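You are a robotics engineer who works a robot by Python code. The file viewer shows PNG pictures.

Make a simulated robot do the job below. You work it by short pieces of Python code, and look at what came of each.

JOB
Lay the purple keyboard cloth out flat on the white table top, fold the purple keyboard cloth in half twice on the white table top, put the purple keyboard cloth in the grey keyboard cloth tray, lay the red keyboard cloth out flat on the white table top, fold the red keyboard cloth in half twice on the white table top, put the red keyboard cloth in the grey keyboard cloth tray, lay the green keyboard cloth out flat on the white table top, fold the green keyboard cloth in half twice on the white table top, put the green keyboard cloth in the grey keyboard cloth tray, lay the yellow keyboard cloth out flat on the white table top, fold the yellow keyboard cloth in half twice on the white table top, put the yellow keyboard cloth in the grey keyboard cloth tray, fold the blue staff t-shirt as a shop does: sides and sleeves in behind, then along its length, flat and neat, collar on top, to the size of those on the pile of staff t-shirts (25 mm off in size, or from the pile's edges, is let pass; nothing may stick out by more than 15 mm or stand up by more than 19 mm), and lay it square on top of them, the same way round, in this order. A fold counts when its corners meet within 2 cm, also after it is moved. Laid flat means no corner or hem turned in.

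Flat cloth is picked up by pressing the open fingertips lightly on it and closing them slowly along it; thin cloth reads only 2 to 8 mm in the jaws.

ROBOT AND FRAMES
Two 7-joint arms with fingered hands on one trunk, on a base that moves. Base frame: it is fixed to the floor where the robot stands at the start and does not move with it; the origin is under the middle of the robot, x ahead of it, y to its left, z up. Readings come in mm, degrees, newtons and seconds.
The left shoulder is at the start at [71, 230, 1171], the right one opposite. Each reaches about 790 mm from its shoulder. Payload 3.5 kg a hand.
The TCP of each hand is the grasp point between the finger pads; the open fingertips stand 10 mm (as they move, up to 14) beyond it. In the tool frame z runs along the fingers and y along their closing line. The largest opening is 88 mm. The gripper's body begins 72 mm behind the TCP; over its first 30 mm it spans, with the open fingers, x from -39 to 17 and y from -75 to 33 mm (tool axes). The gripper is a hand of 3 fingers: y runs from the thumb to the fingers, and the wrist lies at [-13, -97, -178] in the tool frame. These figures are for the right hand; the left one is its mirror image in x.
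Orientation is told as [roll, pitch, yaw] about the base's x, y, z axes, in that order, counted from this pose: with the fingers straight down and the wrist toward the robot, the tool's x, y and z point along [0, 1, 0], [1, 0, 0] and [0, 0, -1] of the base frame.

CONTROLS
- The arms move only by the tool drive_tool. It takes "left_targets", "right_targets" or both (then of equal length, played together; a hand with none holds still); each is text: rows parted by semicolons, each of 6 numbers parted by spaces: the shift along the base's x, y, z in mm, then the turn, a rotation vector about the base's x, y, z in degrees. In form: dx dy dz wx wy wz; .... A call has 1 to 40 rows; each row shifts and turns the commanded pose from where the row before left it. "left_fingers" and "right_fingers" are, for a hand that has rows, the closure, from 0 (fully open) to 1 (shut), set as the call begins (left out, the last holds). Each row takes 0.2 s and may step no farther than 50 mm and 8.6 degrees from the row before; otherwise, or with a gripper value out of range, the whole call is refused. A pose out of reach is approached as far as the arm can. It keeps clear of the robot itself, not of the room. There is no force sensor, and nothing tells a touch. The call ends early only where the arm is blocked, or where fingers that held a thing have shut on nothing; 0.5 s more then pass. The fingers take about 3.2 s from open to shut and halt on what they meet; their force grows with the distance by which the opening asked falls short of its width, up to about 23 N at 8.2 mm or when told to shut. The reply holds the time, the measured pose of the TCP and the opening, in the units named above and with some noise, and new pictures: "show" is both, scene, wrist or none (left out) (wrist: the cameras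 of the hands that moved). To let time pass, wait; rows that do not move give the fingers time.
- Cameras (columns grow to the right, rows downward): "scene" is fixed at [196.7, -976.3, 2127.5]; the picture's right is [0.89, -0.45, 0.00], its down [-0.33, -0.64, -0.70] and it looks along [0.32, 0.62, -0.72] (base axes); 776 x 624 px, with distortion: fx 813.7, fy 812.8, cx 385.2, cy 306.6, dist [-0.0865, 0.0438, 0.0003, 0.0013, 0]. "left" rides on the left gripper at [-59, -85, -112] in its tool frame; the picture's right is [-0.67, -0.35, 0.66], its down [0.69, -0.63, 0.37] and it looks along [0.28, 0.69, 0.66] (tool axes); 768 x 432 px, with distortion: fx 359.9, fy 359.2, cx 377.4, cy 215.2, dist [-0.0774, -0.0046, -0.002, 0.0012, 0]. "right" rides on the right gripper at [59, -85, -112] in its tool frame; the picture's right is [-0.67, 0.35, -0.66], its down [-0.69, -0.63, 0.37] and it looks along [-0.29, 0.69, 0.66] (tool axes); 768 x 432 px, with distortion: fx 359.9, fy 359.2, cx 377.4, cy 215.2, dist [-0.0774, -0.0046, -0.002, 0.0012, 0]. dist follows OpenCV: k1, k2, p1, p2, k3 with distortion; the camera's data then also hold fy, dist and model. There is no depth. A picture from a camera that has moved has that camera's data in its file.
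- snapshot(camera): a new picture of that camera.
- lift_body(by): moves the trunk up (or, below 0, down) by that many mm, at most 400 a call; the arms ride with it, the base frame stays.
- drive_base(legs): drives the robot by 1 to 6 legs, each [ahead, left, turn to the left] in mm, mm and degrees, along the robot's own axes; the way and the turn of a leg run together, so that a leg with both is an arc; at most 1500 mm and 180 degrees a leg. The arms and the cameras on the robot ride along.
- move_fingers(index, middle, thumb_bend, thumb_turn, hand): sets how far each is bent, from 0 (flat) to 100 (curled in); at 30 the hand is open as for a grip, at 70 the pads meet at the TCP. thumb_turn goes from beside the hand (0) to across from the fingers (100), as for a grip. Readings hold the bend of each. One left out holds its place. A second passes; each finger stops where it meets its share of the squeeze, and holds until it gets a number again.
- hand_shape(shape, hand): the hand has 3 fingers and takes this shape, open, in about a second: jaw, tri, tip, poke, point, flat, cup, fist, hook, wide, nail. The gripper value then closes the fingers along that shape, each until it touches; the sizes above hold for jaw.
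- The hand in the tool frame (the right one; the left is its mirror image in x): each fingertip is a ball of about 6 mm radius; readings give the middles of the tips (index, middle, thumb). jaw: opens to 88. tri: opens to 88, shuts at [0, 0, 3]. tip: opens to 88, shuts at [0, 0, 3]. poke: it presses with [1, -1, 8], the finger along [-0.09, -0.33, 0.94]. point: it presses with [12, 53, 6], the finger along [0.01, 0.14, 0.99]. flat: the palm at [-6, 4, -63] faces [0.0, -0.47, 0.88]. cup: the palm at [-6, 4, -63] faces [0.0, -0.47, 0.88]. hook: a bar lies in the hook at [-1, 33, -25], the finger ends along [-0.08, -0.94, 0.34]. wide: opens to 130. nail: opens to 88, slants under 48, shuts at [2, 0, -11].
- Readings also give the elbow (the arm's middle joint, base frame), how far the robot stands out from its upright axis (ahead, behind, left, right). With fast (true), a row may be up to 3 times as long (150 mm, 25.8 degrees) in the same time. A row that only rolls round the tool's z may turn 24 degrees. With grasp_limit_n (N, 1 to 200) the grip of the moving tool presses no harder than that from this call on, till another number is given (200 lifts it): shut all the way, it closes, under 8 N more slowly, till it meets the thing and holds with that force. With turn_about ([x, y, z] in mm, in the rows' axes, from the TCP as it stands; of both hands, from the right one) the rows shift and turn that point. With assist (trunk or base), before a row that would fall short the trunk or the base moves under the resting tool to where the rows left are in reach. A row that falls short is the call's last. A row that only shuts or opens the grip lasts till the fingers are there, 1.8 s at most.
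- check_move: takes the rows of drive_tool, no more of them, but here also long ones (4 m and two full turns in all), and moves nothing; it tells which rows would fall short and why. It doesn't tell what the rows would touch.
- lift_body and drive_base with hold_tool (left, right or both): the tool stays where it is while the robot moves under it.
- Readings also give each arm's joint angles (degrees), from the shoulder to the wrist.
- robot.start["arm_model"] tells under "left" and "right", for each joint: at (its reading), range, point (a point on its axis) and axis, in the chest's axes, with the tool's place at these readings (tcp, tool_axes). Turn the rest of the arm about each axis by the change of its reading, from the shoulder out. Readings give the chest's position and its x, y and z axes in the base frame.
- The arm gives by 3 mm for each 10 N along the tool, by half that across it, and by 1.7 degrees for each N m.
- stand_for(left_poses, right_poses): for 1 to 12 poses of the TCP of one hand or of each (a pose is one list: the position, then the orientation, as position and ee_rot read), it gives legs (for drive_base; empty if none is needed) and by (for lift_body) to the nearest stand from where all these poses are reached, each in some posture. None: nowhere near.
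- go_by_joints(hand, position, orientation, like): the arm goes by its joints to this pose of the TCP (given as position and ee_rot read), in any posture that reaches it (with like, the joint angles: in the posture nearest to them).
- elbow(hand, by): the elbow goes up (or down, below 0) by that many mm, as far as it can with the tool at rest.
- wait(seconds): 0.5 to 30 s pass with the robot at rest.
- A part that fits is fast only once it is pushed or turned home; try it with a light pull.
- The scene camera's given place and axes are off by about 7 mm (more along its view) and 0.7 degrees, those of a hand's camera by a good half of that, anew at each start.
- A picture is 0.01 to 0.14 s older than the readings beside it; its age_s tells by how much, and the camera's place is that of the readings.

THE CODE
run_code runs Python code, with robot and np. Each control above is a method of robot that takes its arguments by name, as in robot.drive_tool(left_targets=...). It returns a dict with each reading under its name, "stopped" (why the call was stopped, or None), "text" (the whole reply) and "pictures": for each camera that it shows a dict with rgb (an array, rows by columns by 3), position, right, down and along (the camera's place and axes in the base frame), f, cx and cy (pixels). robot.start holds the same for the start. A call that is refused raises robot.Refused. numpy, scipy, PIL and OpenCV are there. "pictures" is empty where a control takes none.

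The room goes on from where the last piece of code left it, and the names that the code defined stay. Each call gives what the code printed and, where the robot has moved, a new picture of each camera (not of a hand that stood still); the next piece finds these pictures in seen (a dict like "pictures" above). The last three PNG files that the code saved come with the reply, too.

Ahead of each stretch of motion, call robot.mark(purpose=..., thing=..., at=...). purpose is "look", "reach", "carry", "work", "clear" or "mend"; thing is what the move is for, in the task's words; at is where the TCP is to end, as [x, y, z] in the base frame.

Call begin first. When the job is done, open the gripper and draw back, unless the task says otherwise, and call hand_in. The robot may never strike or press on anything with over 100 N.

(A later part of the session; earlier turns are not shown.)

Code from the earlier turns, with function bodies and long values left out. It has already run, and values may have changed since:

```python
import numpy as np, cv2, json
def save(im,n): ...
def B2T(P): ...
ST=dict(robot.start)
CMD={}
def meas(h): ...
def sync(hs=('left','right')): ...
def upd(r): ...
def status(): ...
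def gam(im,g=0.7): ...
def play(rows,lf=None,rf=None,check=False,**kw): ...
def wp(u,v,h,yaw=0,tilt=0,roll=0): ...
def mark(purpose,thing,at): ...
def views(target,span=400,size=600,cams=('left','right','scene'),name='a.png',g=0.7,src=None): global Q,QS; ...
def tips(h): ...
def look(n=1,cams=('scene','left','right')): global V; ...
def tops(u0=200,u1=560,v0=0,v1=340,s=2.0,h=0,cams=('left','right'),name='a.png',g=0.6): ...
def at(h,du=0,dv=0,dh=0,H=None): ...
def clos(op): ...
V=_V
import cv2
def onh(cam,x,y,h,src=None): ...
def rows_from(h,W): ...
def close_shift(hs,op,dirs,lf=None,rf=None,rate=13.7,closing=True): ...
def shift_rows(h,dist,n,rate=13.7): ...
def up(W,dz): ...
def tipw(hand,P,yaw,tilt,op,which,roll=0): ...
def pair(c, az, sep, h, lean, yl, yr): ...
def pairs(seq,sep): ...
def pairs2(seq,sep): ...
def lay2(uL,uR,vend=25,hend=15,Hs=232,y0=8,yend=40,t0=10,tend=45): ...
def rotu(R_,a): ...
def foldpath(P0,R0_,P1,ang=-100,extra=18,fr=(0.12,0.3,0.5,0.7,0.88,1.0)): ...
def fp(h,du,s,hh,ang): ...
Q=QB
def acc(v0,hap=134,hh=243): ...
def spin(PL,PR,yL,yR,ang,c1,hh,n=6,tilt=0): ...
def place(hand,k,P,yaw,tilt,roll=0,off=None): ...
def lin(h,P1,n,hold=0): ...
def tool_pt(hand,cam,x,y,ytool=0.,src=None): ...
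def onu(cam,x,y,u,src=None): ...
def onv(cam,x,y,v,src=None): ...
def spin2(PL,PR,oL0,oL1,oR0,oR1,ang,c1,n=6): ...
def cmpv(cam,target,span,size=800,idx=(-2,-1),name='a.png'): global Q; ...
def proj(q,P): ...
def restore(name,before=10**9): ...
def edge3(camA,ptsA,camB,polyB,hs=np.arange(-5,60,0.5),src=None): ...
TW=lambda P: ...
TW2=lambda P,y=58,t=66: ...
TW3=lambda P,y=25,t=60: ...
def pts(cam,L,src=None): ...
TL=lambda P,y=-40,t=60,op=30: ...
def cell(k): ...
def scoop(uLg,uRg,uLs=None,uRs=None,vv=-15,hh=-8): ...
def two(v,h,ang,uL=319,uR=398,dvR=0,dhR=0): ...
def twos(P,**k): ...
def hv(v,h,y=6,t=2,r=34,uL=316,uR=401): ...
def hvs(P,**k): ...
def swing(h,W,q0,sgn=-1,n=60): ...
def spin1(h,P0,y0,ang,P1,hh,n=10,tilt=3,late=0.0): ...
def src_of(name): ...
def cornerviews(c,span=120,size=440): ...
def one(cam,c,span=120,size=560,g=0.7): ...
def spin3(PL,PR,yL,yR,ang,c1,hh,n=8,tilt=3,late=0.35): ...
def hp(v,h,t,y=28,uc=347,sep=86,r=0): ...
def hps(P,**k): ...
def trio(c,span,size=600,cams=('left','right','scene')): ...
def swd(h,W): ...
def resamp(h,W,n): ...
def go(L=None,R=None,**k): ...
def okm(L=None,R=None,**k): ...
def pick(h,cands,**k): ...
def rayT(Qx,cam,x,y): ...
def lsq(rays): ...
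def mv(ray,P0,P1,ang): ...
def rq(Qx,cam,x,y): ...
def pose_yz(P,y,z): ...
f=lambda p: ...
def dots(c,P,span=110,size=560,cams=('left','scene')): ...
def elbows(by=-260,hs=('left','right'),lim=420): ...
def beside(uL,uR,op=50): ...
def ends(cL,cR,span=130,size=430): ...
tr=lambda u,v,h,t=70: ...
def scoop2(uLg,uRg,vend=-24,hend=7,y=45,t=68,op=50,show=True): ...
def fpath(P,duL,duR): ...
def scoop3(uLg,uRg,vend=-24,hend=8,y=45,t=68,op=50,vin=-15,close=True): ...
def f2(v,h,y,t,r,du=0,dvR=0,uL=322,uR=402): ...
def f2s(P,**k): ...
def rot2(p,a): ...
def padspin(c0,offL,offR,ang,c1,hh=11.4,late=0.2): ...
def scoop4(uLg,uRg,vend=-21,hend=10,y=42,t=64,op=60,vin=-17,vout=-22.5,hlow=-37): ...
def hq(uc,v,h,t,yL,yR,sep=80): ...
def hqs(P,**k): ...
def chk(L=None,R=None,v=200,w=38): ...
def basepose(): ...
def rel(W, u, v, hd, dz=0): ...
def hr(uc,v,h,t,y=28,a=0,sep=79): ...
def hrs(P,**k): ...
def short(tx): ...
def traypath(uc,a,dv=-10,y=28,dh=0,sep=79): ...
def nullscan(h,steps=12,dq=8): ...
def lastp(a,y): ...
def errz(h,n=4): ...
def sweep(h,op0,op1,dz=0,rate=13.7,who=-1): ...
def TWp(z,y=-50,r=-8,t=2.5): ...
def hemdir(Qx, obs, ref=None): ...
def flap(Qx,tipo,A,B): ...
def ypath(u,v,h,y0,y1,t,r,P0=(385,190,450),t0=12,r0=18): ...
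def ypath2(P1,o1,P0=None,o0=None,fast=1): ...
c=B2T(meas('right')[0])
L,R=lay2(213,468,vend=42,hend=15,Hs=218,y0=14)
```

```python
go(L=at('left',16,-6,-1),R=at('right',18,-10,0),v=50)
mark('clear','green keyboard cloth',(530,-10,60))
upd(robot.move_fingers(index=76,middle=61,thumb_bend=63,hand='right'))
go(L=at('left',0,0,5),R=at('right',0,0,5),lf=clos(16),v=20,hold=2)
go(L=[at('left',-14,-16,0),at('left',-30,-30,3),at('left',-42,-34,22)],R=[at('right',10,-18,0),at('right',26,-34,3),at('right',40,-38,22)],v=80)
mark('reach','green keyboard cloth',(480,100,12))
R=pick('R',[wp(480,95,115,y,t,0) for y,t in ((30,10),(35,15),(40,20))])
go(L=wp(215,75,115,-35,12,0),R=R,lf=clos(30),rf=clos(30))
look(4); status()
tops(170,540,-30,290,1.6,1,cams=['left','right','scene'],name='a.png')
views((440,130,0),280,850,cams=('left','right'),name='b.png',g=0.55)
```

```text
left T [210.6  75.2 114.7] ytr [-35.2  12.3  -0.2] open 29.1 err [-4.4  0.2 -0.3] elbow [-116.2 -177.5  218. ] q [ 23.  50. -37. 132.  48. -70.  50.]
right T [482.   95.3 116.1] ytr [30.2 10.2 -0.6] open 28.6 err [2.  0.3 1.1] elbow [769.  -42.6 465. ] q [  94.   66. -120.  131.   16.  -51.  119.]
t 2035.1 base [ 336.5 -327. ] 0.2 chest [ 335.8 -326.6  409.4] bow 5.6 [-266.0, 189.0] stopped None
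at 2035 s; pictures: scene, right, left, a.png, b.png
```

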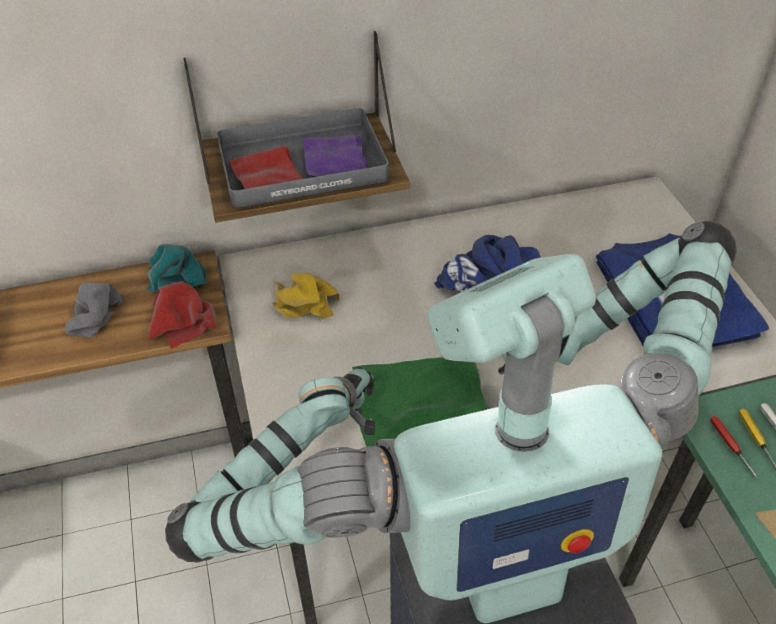

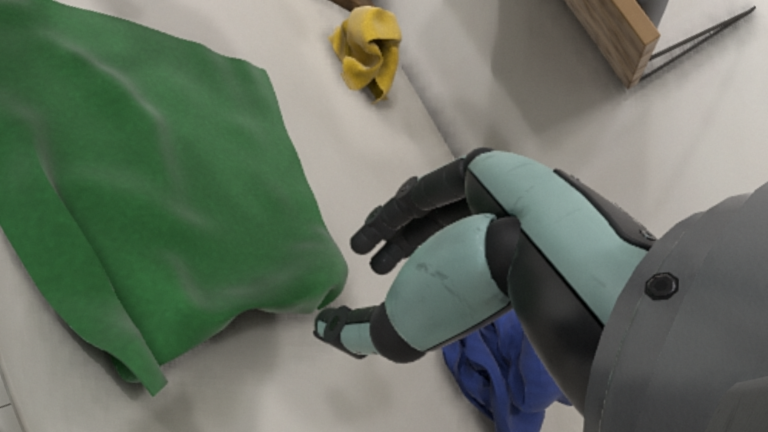

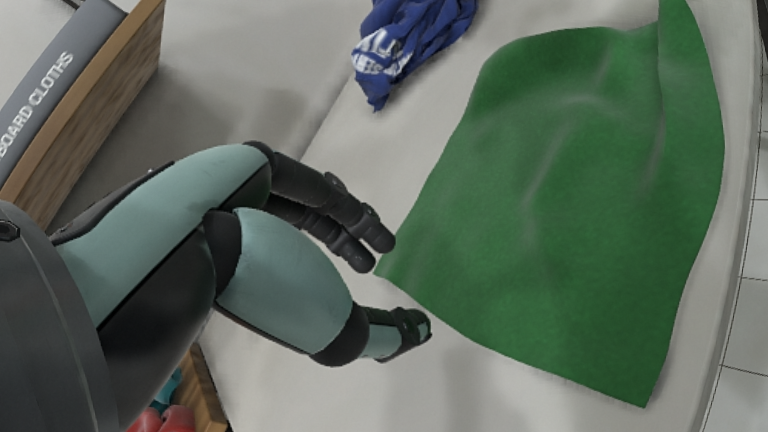

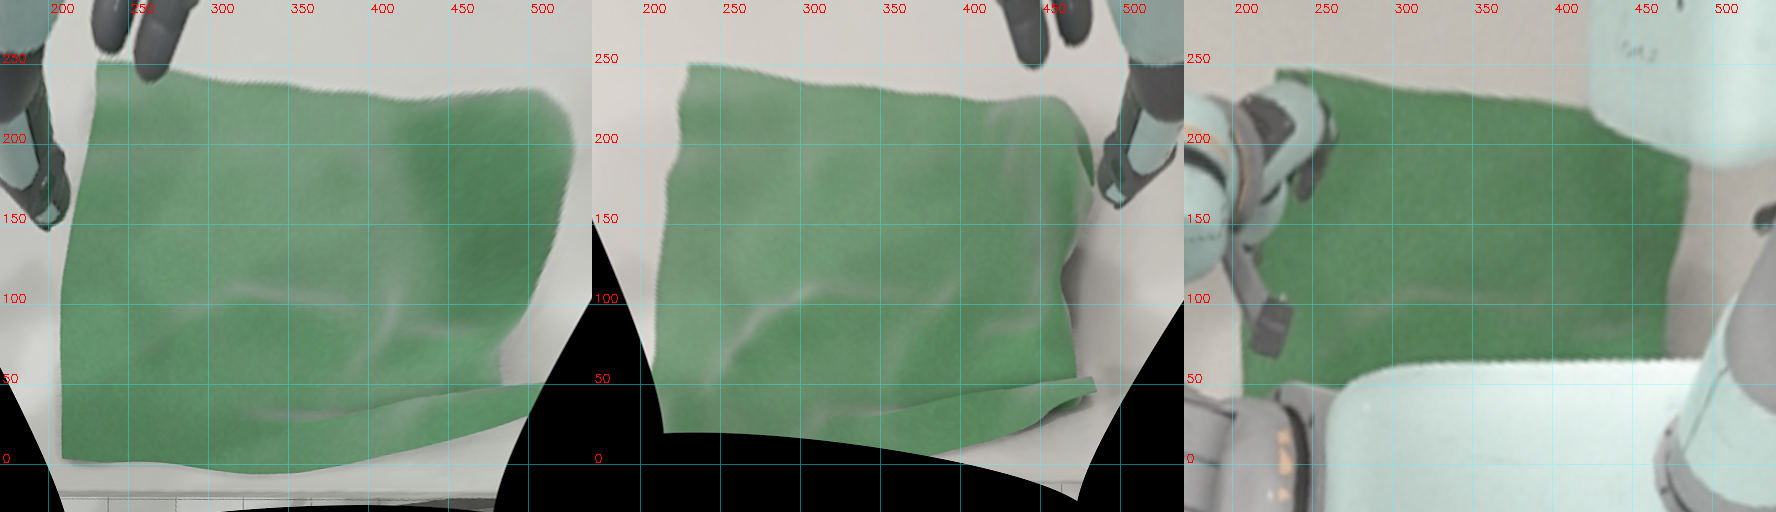

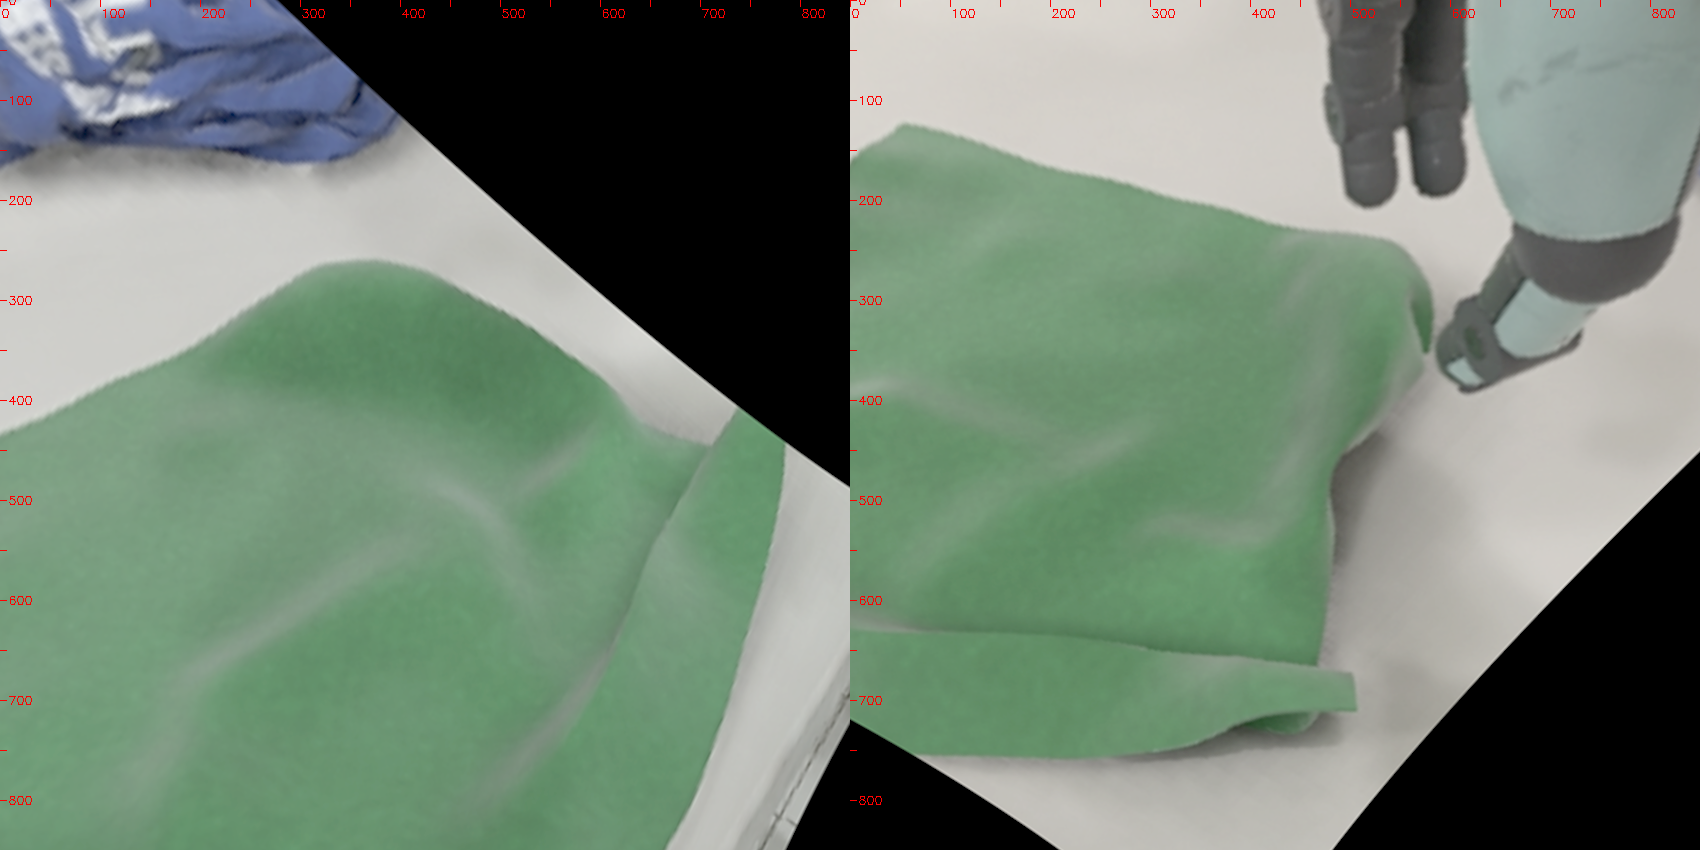

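```python
mark('mend','green keyboard cloth',(545,185,45))
R=pick('R',[[wp(540,130,100,55,15,0),wp(550,v,48,y,t,0)] for v,y,t in ((185,85,25),(185,75,25),(175,65,25))],v=140)
go(L=wp(330,170,45,-40,5,0),R=R,lf=clos(14),v=140,hold=1)
look(4); status()
views((478,160,15),170,590,name='a.png',g=0.5); Qa=dict(Q)
save(one('right',(478,130,10),240,900,0.5),'b.png')
```

```text
left T [325.6 170.5  44.9] ytr [-40.1   5.1  -0.1] open 14.5 err [-4.4  0.5 -0.1] elbow [  9.1 -77.8 200. ] q [ 43.  26. -49.  95.  49. -67.  40.]
right T [552.5 186.1  48.1] ytr [85.  24.9 -0.5] open 28.6 err [2.5 1.1 0.1] elbow [769.1 -63.  315. ] q [ 57.  56. -76.  63. -39.  66.  53.]
t 2038.1 base [ 336.5 -327. ] 0.2 chest [ 336.7 -325.4  409.6] bow 5.7 [-266.0, 189.0] stopped None
at 2038 s; pictures: scene, right, left, a.png, b.png
```

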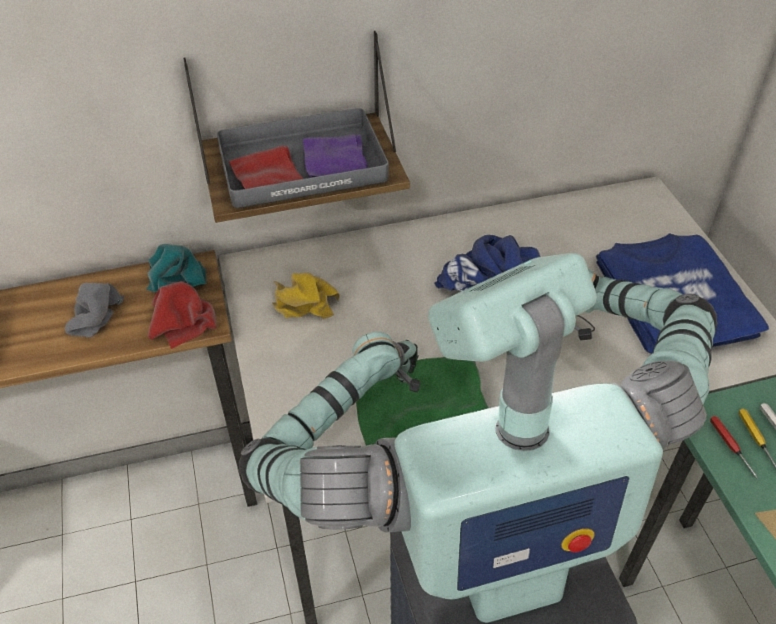

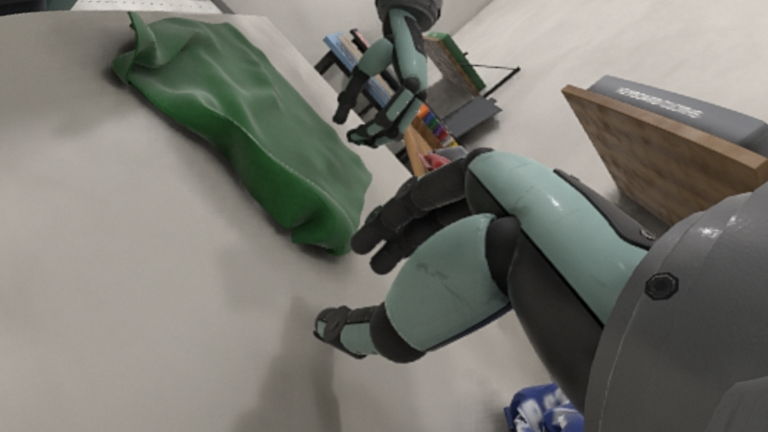

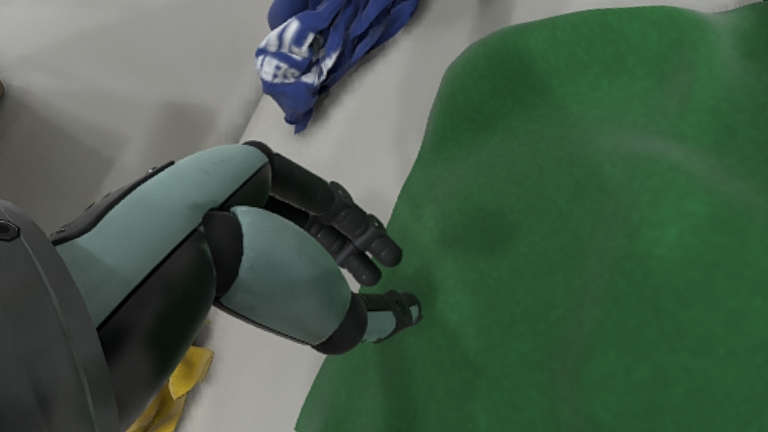

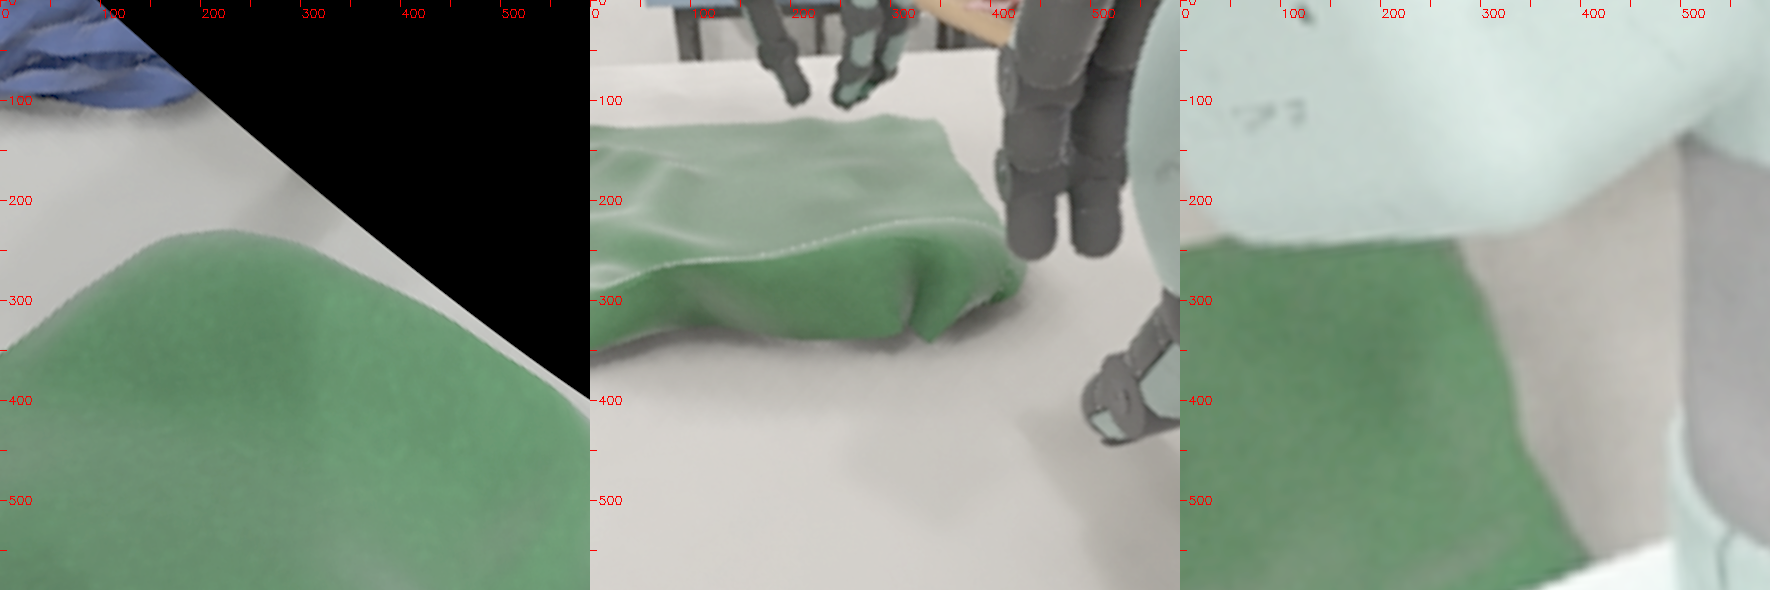

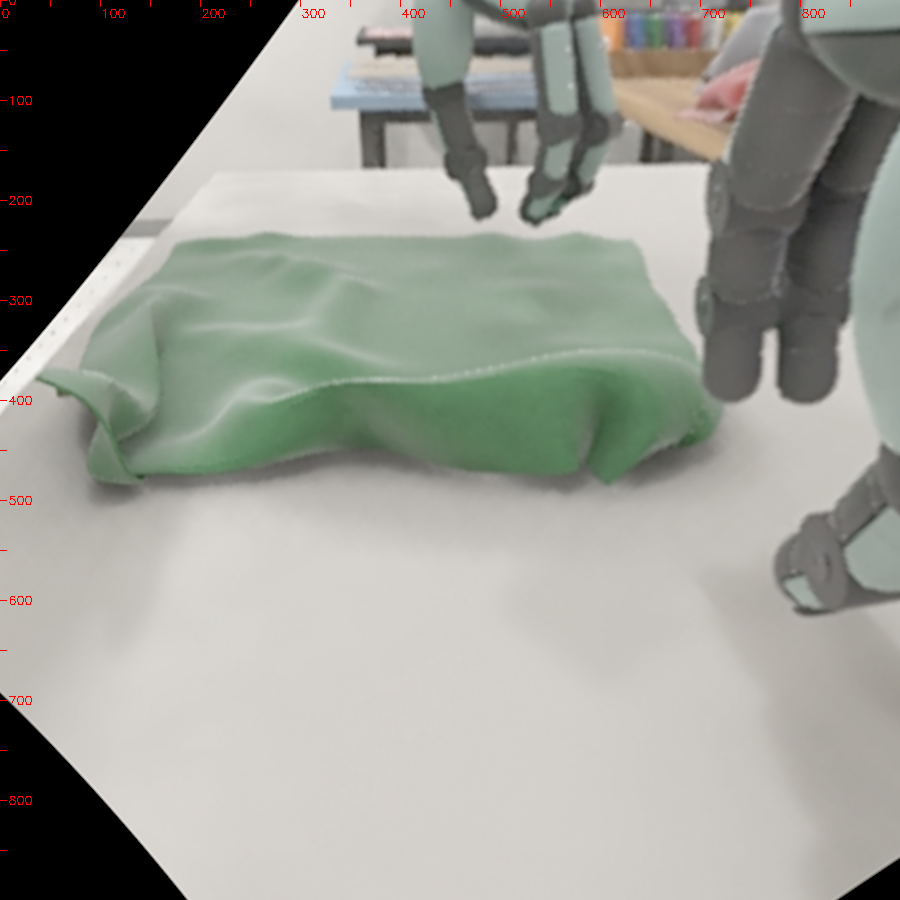

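```python
sync(); mark('work','green keyboard cloth',(520,175,11))
R=pick('R',[[wp(505,178,70,50,12,0),wp(440,168,55,y,3,0),wp(436,168,25,y,1,0),wp(436,168,11.3,y,0.5,0)] for y in (12,20,28)],v=120)
go(L=[wp(328,170,35,-40,3,0),wp(328,170,22,-40,2,0),wp(328,170,13,-40,2,0),wp(328,170,9.3,-40,2,0)],R=R,rf=clos(50),v=110,hold=1)
print(tips('left')[:,2],tips('right'))
look(2); a=np.hstack([one('left',(470,150,5),220,560,0.5),one('right',(470,150,5),220,560,0.5)])
play({'right':lin('right',(466,170,11.3),4,1)})
look(2); b=np.hstack([one('left',(470,150,5),220,560,0.5),one('right',(470,150,5),220,560,0.5)])
save(np.vstack([a,b]),'a.png'); status()
```

```text
[8.7 9.2 8.5] [[424.1 197.7   7.9]
 [440.  199.3   9.4]
 [443.4 136.3   8.2]]
left T [327.3 169.5  11.1] ytr [-40.1   1.9  -0.3] open 13.9 err [-0.7 -0.5  1.8] elbow [ 22.2 -77.1 196. ] q [ 43.  24. -51.  88.  49. -65.  38.]
right T [465.7 170.   11.7] ytr [12.2  0.5 -0.1] open 50.2 err [-0.3  0.   0.4] elbow [661.5  21.7 422. ] q [  92.   40. -126.  101.   32.  -47.  132.]
t 2044.1 base [ 336.5 -327. ] 0.2 chest [ 336.  -326.1  410.2] bow 5.6 [-266.0, 189.0] stopped None
at 2044 s; pictures: scene, right, left, a.png
```

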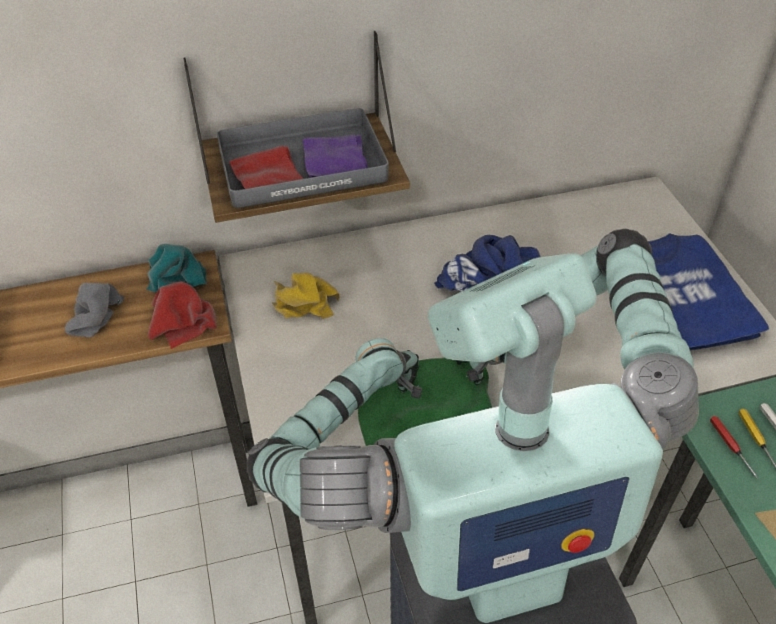

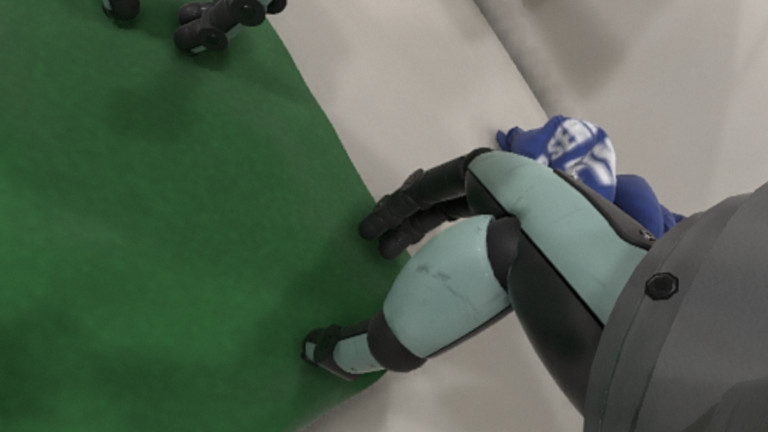

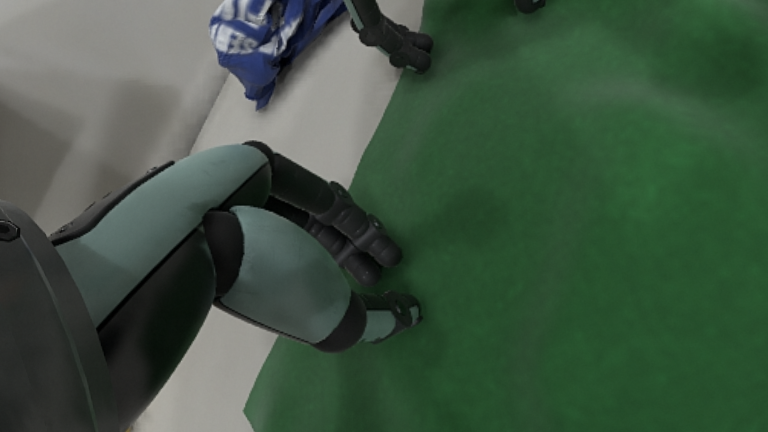

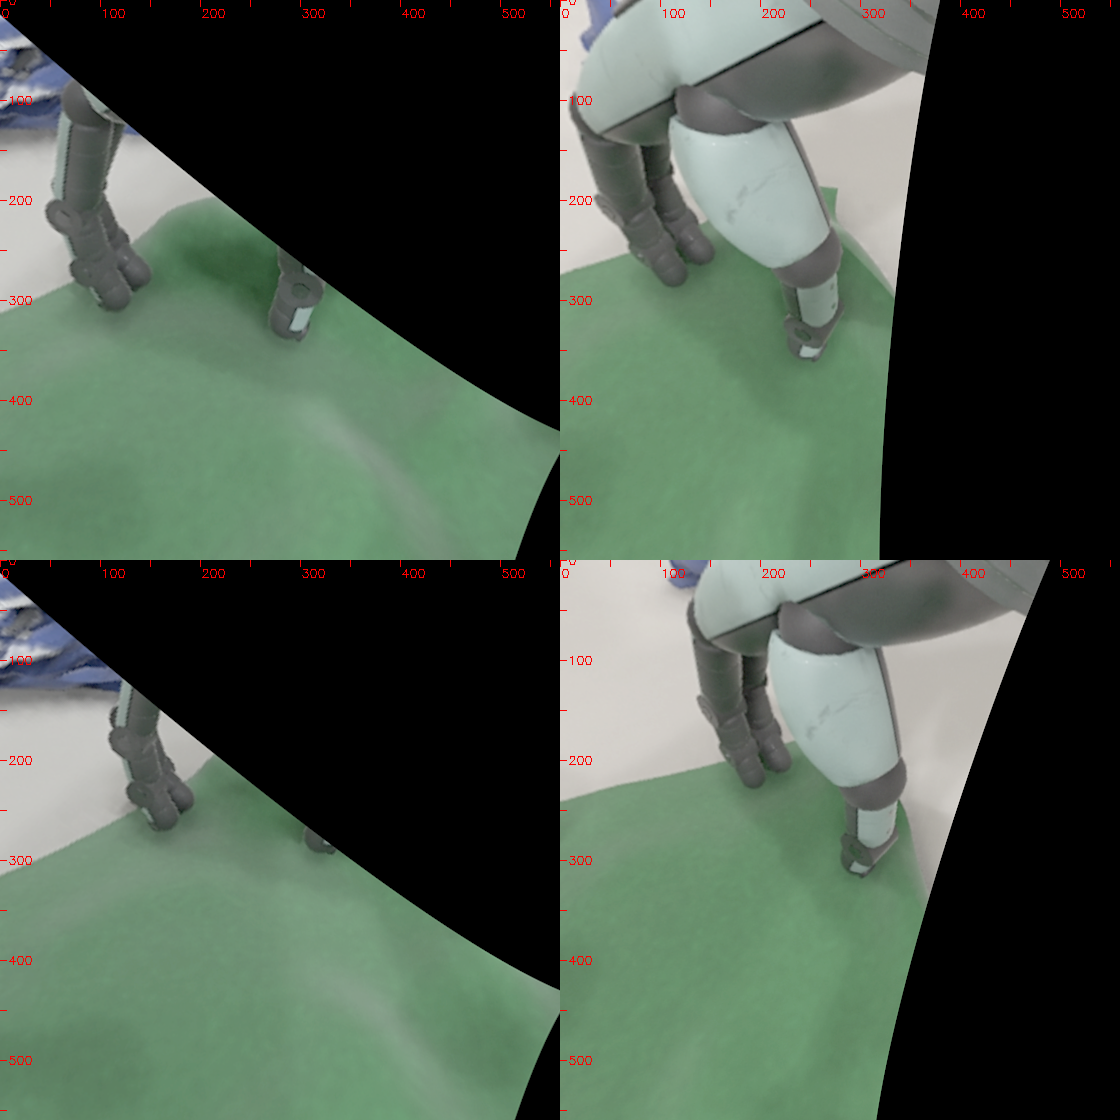

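```python
play({'right':lin('right',(498,168,11.5),4,0)})
R=pick('R',[[wp(512,166,22,14,1,0),wp(535,130,60,35,8,0),wp(555,v,60,y,t,0)] for v,y,t in ((85,70,15),(85,60,15))],v=130)
go(R=R,rf=clos(30),v=130,hold=1)
look(4); status()
views((480,110,8),260,880,cams=('left','right'),name='a.png',g=0.5); Qa=dict(Q)
tops(170,560,-30,290,1.5,1,cams=['left','right','scene'],name='b.png')
```

```text
left T [328.  169.7  11.1] ytr [-40.2   1.8  -0.2] open 14.4 err [ 0.  -0.3  1.8] elbow [ 23.2 -76.9 196. ] q [ 43.  24. -51.  88.  49. -65.  38.]
right T [553.8  84.7  60.8] ytr [69.9 15.2  0. ] open 31.2 err [-1.2 -0.3  0.8] elbow [ 840.6 -136.   372. ] q [ 51.  77. -79. 107. -44.  23.  92.]
t 2049.1 base [ 336.5 -327. ] 0.2 chest [ 336.8 -326.7  410.3] bow 5.6 [-266.0, 189.0] stopped None
at 2049 s; pictures: scene, right, a.png, b.png
```

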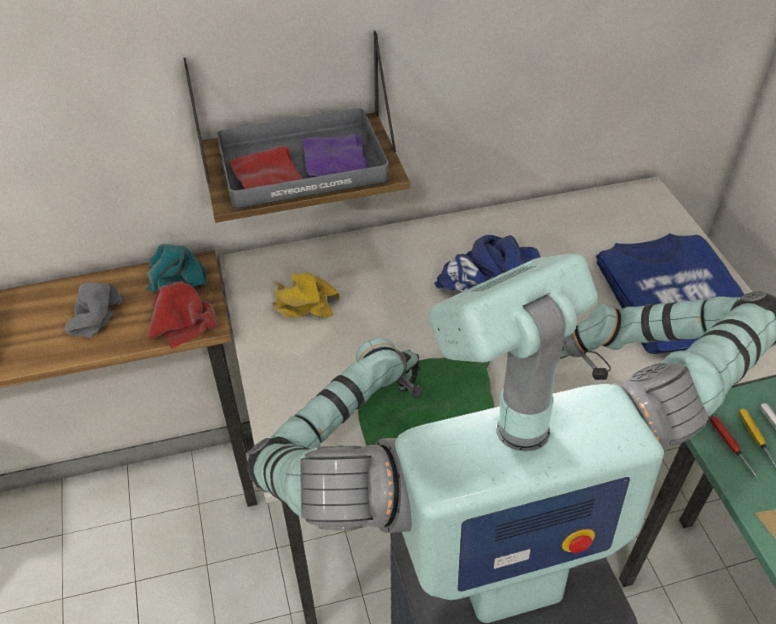

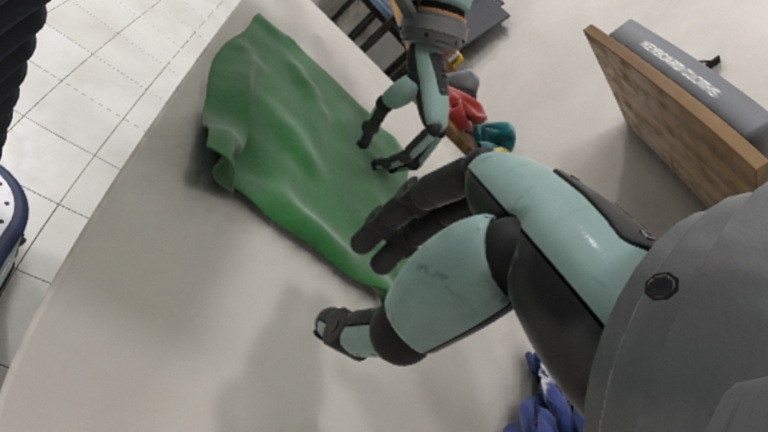

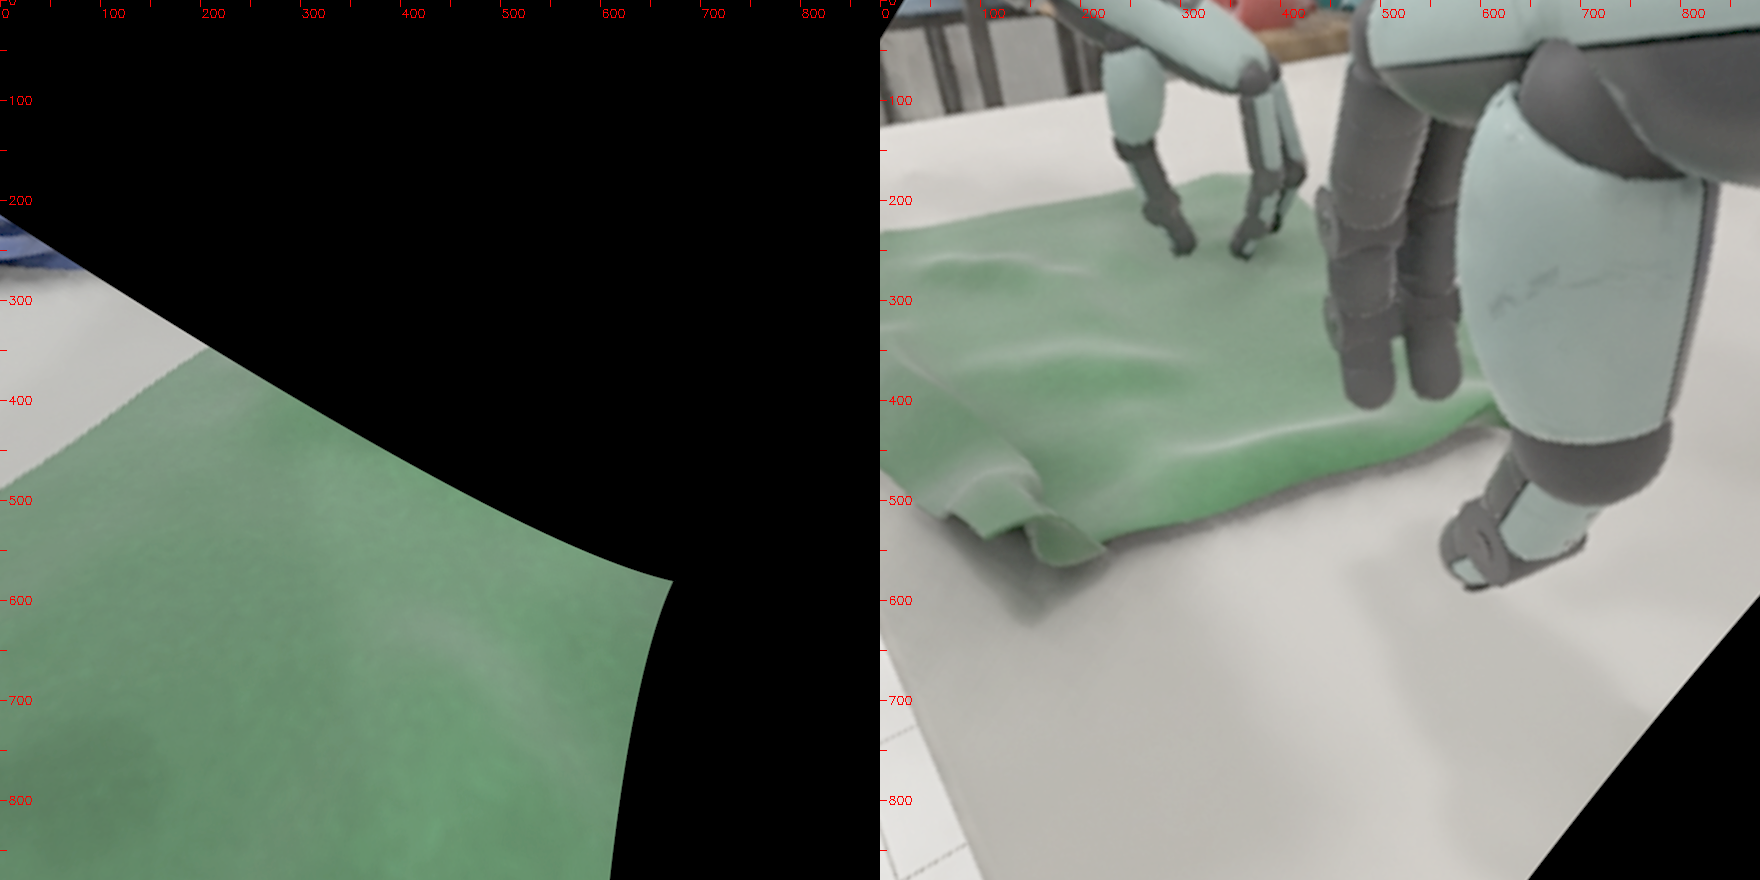

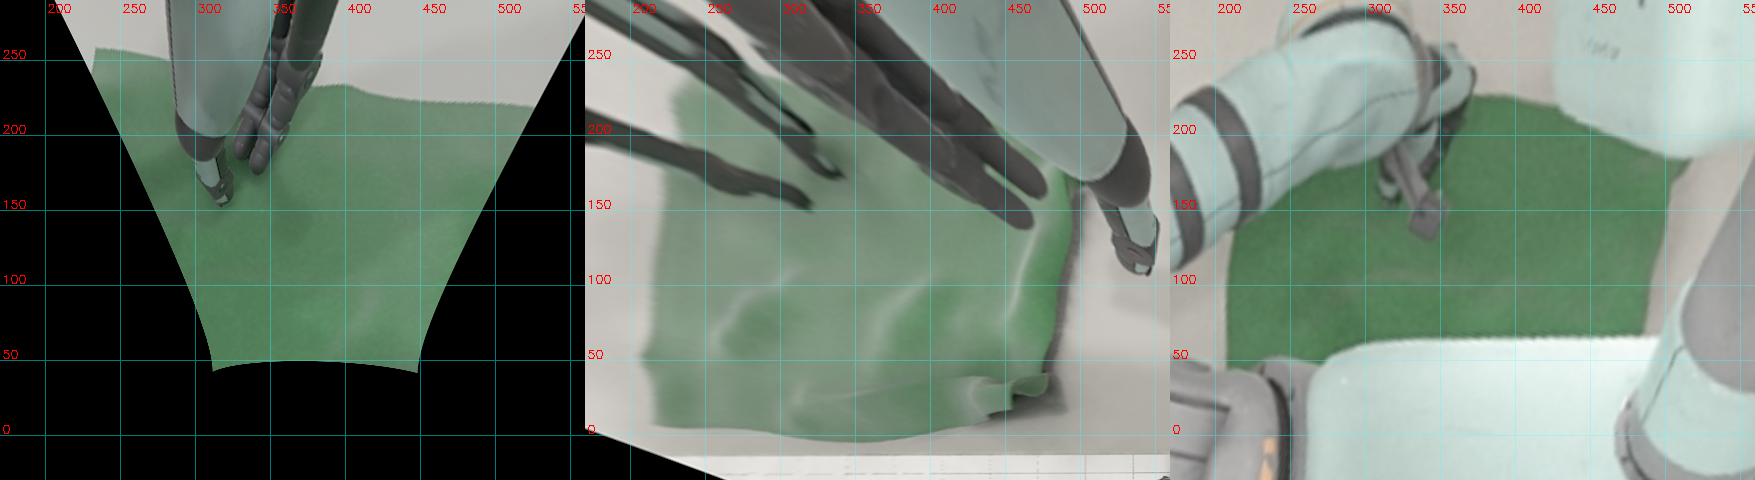

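```python
mark('work','green keyboard cloth',(466,-8,11))
L=[wp(330,170,30,-42,2,0),wp(400,195,32,-58,2,0),wp(402,195,9.3,-60,2,0)]
R=pick('R',[[wp(510,85,50,y,8,0),wp(463,80,35,y,2,0),wp(462,78,11.4,y,1,0)] for y in (75,65,55)],v=110)
go(L=L,R=R,rf=clos(20),v=110,hold=1); print(tips('right'))
play({'right':lin('right',(460,36,11.4),5,1)}); look(1); a=one('right',(460,20,5),170,560,0.5)
play({'right':lin('right',(460,-8,11.4),5,1)}); look(1); b=one('right',(460,0,5),170,560,0.5)
save(np.hstack([a,b]),'a.png')
go(L=[wp(400,195,35,-58,2,0),wp(300,160,110,-40,8,0)],R=[up(CMD['right'],25),wp(500,90,110,35,10,0)],v=140,hold=1)
look(4); status()
tops(170,560,-50,290,1.5,1,cams=['left','right','scene'],name='b.png')
```

```text
[[443.7  77.1   9.9]
 [448.3  92.1   9.6]
 [476.2  73.8   8.9]]
left T [299.3 160.2 110. ] ytr [-40.    8.2  -0.3] open 14.8 err [-0.7  0.2  0. ] elbow [-29.  -76.5 222. ] q [ 44.  34. -46. 108.  55. -73.  46.]
right T [499.   90.6 110.6] ytr [35.1 10.1  0. ] open 20.0 err [-1.   0.6  0.6] elbow [773.7 -50.8 480. ] q [  97.   68. -128.  130.    4.  -42.  122.]
t 2056.8 base [ 336.5 -327. ] 0.2 chest [ 336.4 -325.9  410.4] bow 5.6 [-266.0, 189.0] stopped None
at 2057 s; pictures: scene, right, left, a.png, b.png
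```

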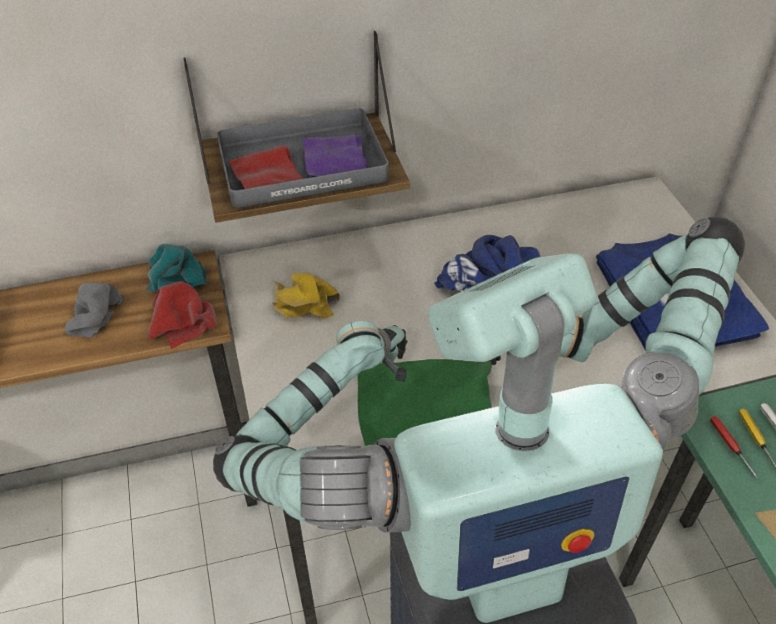

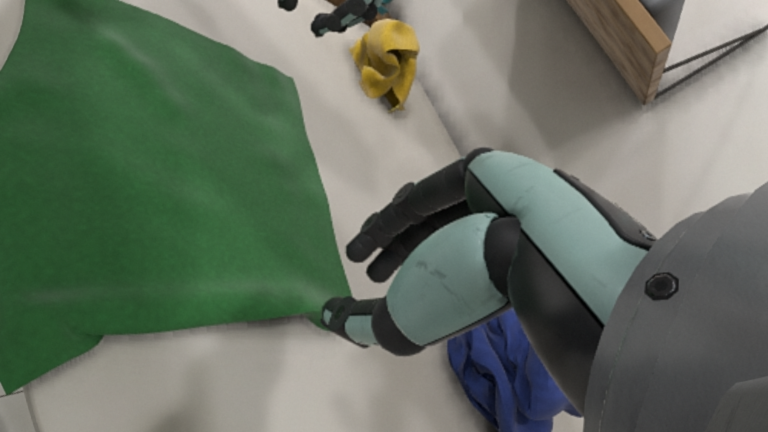

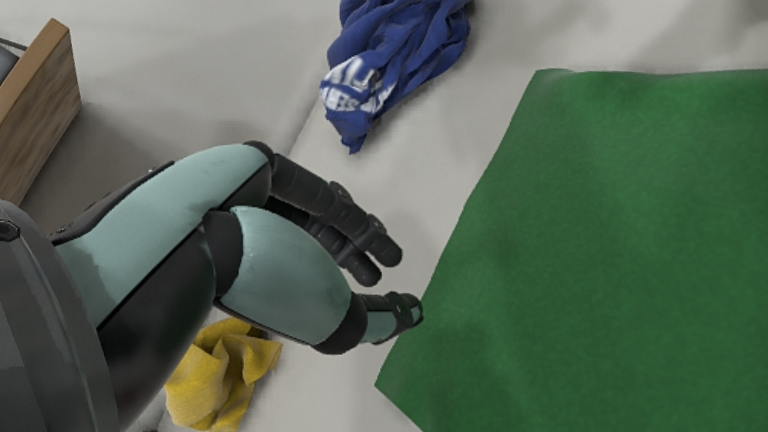

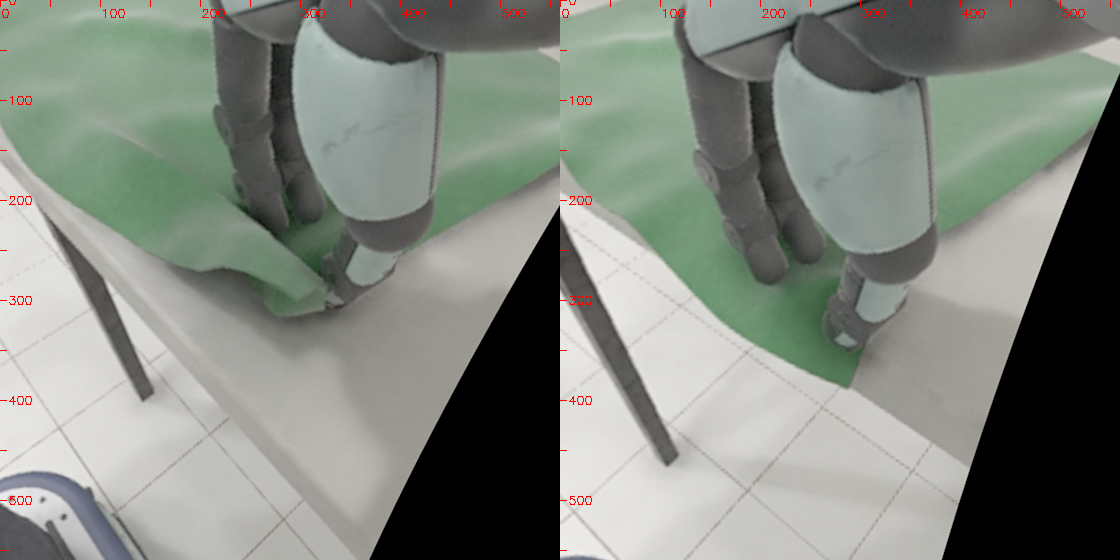

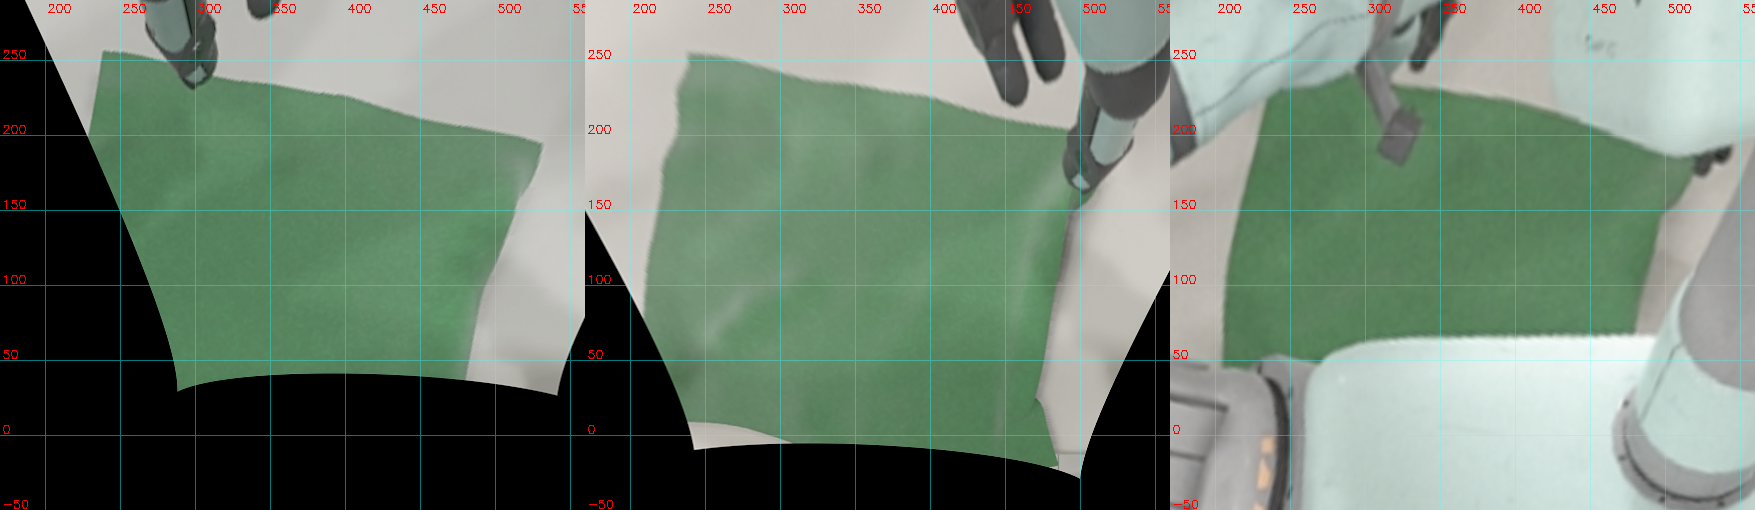

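```python
r=robot.drive_base(legs=[[-47,-23,0]]); upd(r); sync()
mark('work','green keyboard cloth',(450,122,9))
PL=np.array([250,120.]); PR=np.array([440,83.])
L,R=spin3(PL,PR,-41,4,11,(343,120),9.3,n=3,late=0.0,tilt=1.5)
go(L=[up(L[0],40),up(L[0],8),L[0]],R=[up(R[0],40),up(R[0],8),R[0]],lf=clos(14),rf=clos(60),v=130,hold=1)
print(tips('left')[:,2],tips('right'))
go(L=L[1:],R=R[1:],v=45)
c=B2T(CMD['right'][0]); play({'right':lin('right',(c[0],c[1],11.2),1,0)}); play({'right':lin('right',(505,c[1]-6,11.4),7,0)})
go(R=[wp(512,c[1]-6,25,15,2,0),wp(500,120,110,35,10,0)],v=130,hold=1)
look(4); status()
tops(170,560,-50,290,1.5,1,cams=['left','right','scene'],name='b.png')
save(one('right',(480,110,0),280,800,0.5),'a.png')
```

```text
[8.1 8.6 8.8] [[429.7 117.6   7.4]
 [445.6 119.9   8.1]
 [439.7  48.4   8. ]]
left T [244.7 121.6  10.5] ytr [-30.1   1.5  -0.2] open 15.3 err [-1.5  1.6  1.2] elbow [ -23.3 -162.2  199. ] q [ 35.  36. -45.  97.  49. -65.  42.]
right T [499.4 122.2 109.1] ytr [34.9 10.1  0. ] open 58.3 err [-0.6  2.2 -0.9] elbow [760.7 -66.8 476. ] q [  98.   59. -123.  113.   10.  -30.  117.]
t 2067.4 base [ 356.4 -375.4] 0.3 chest [ 358.5 -373.5  411.5] bow 5.5 [-266.0, 188.0] stopped None
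at 2067 s; pictures: scene, right, left, b.png, a.png
```

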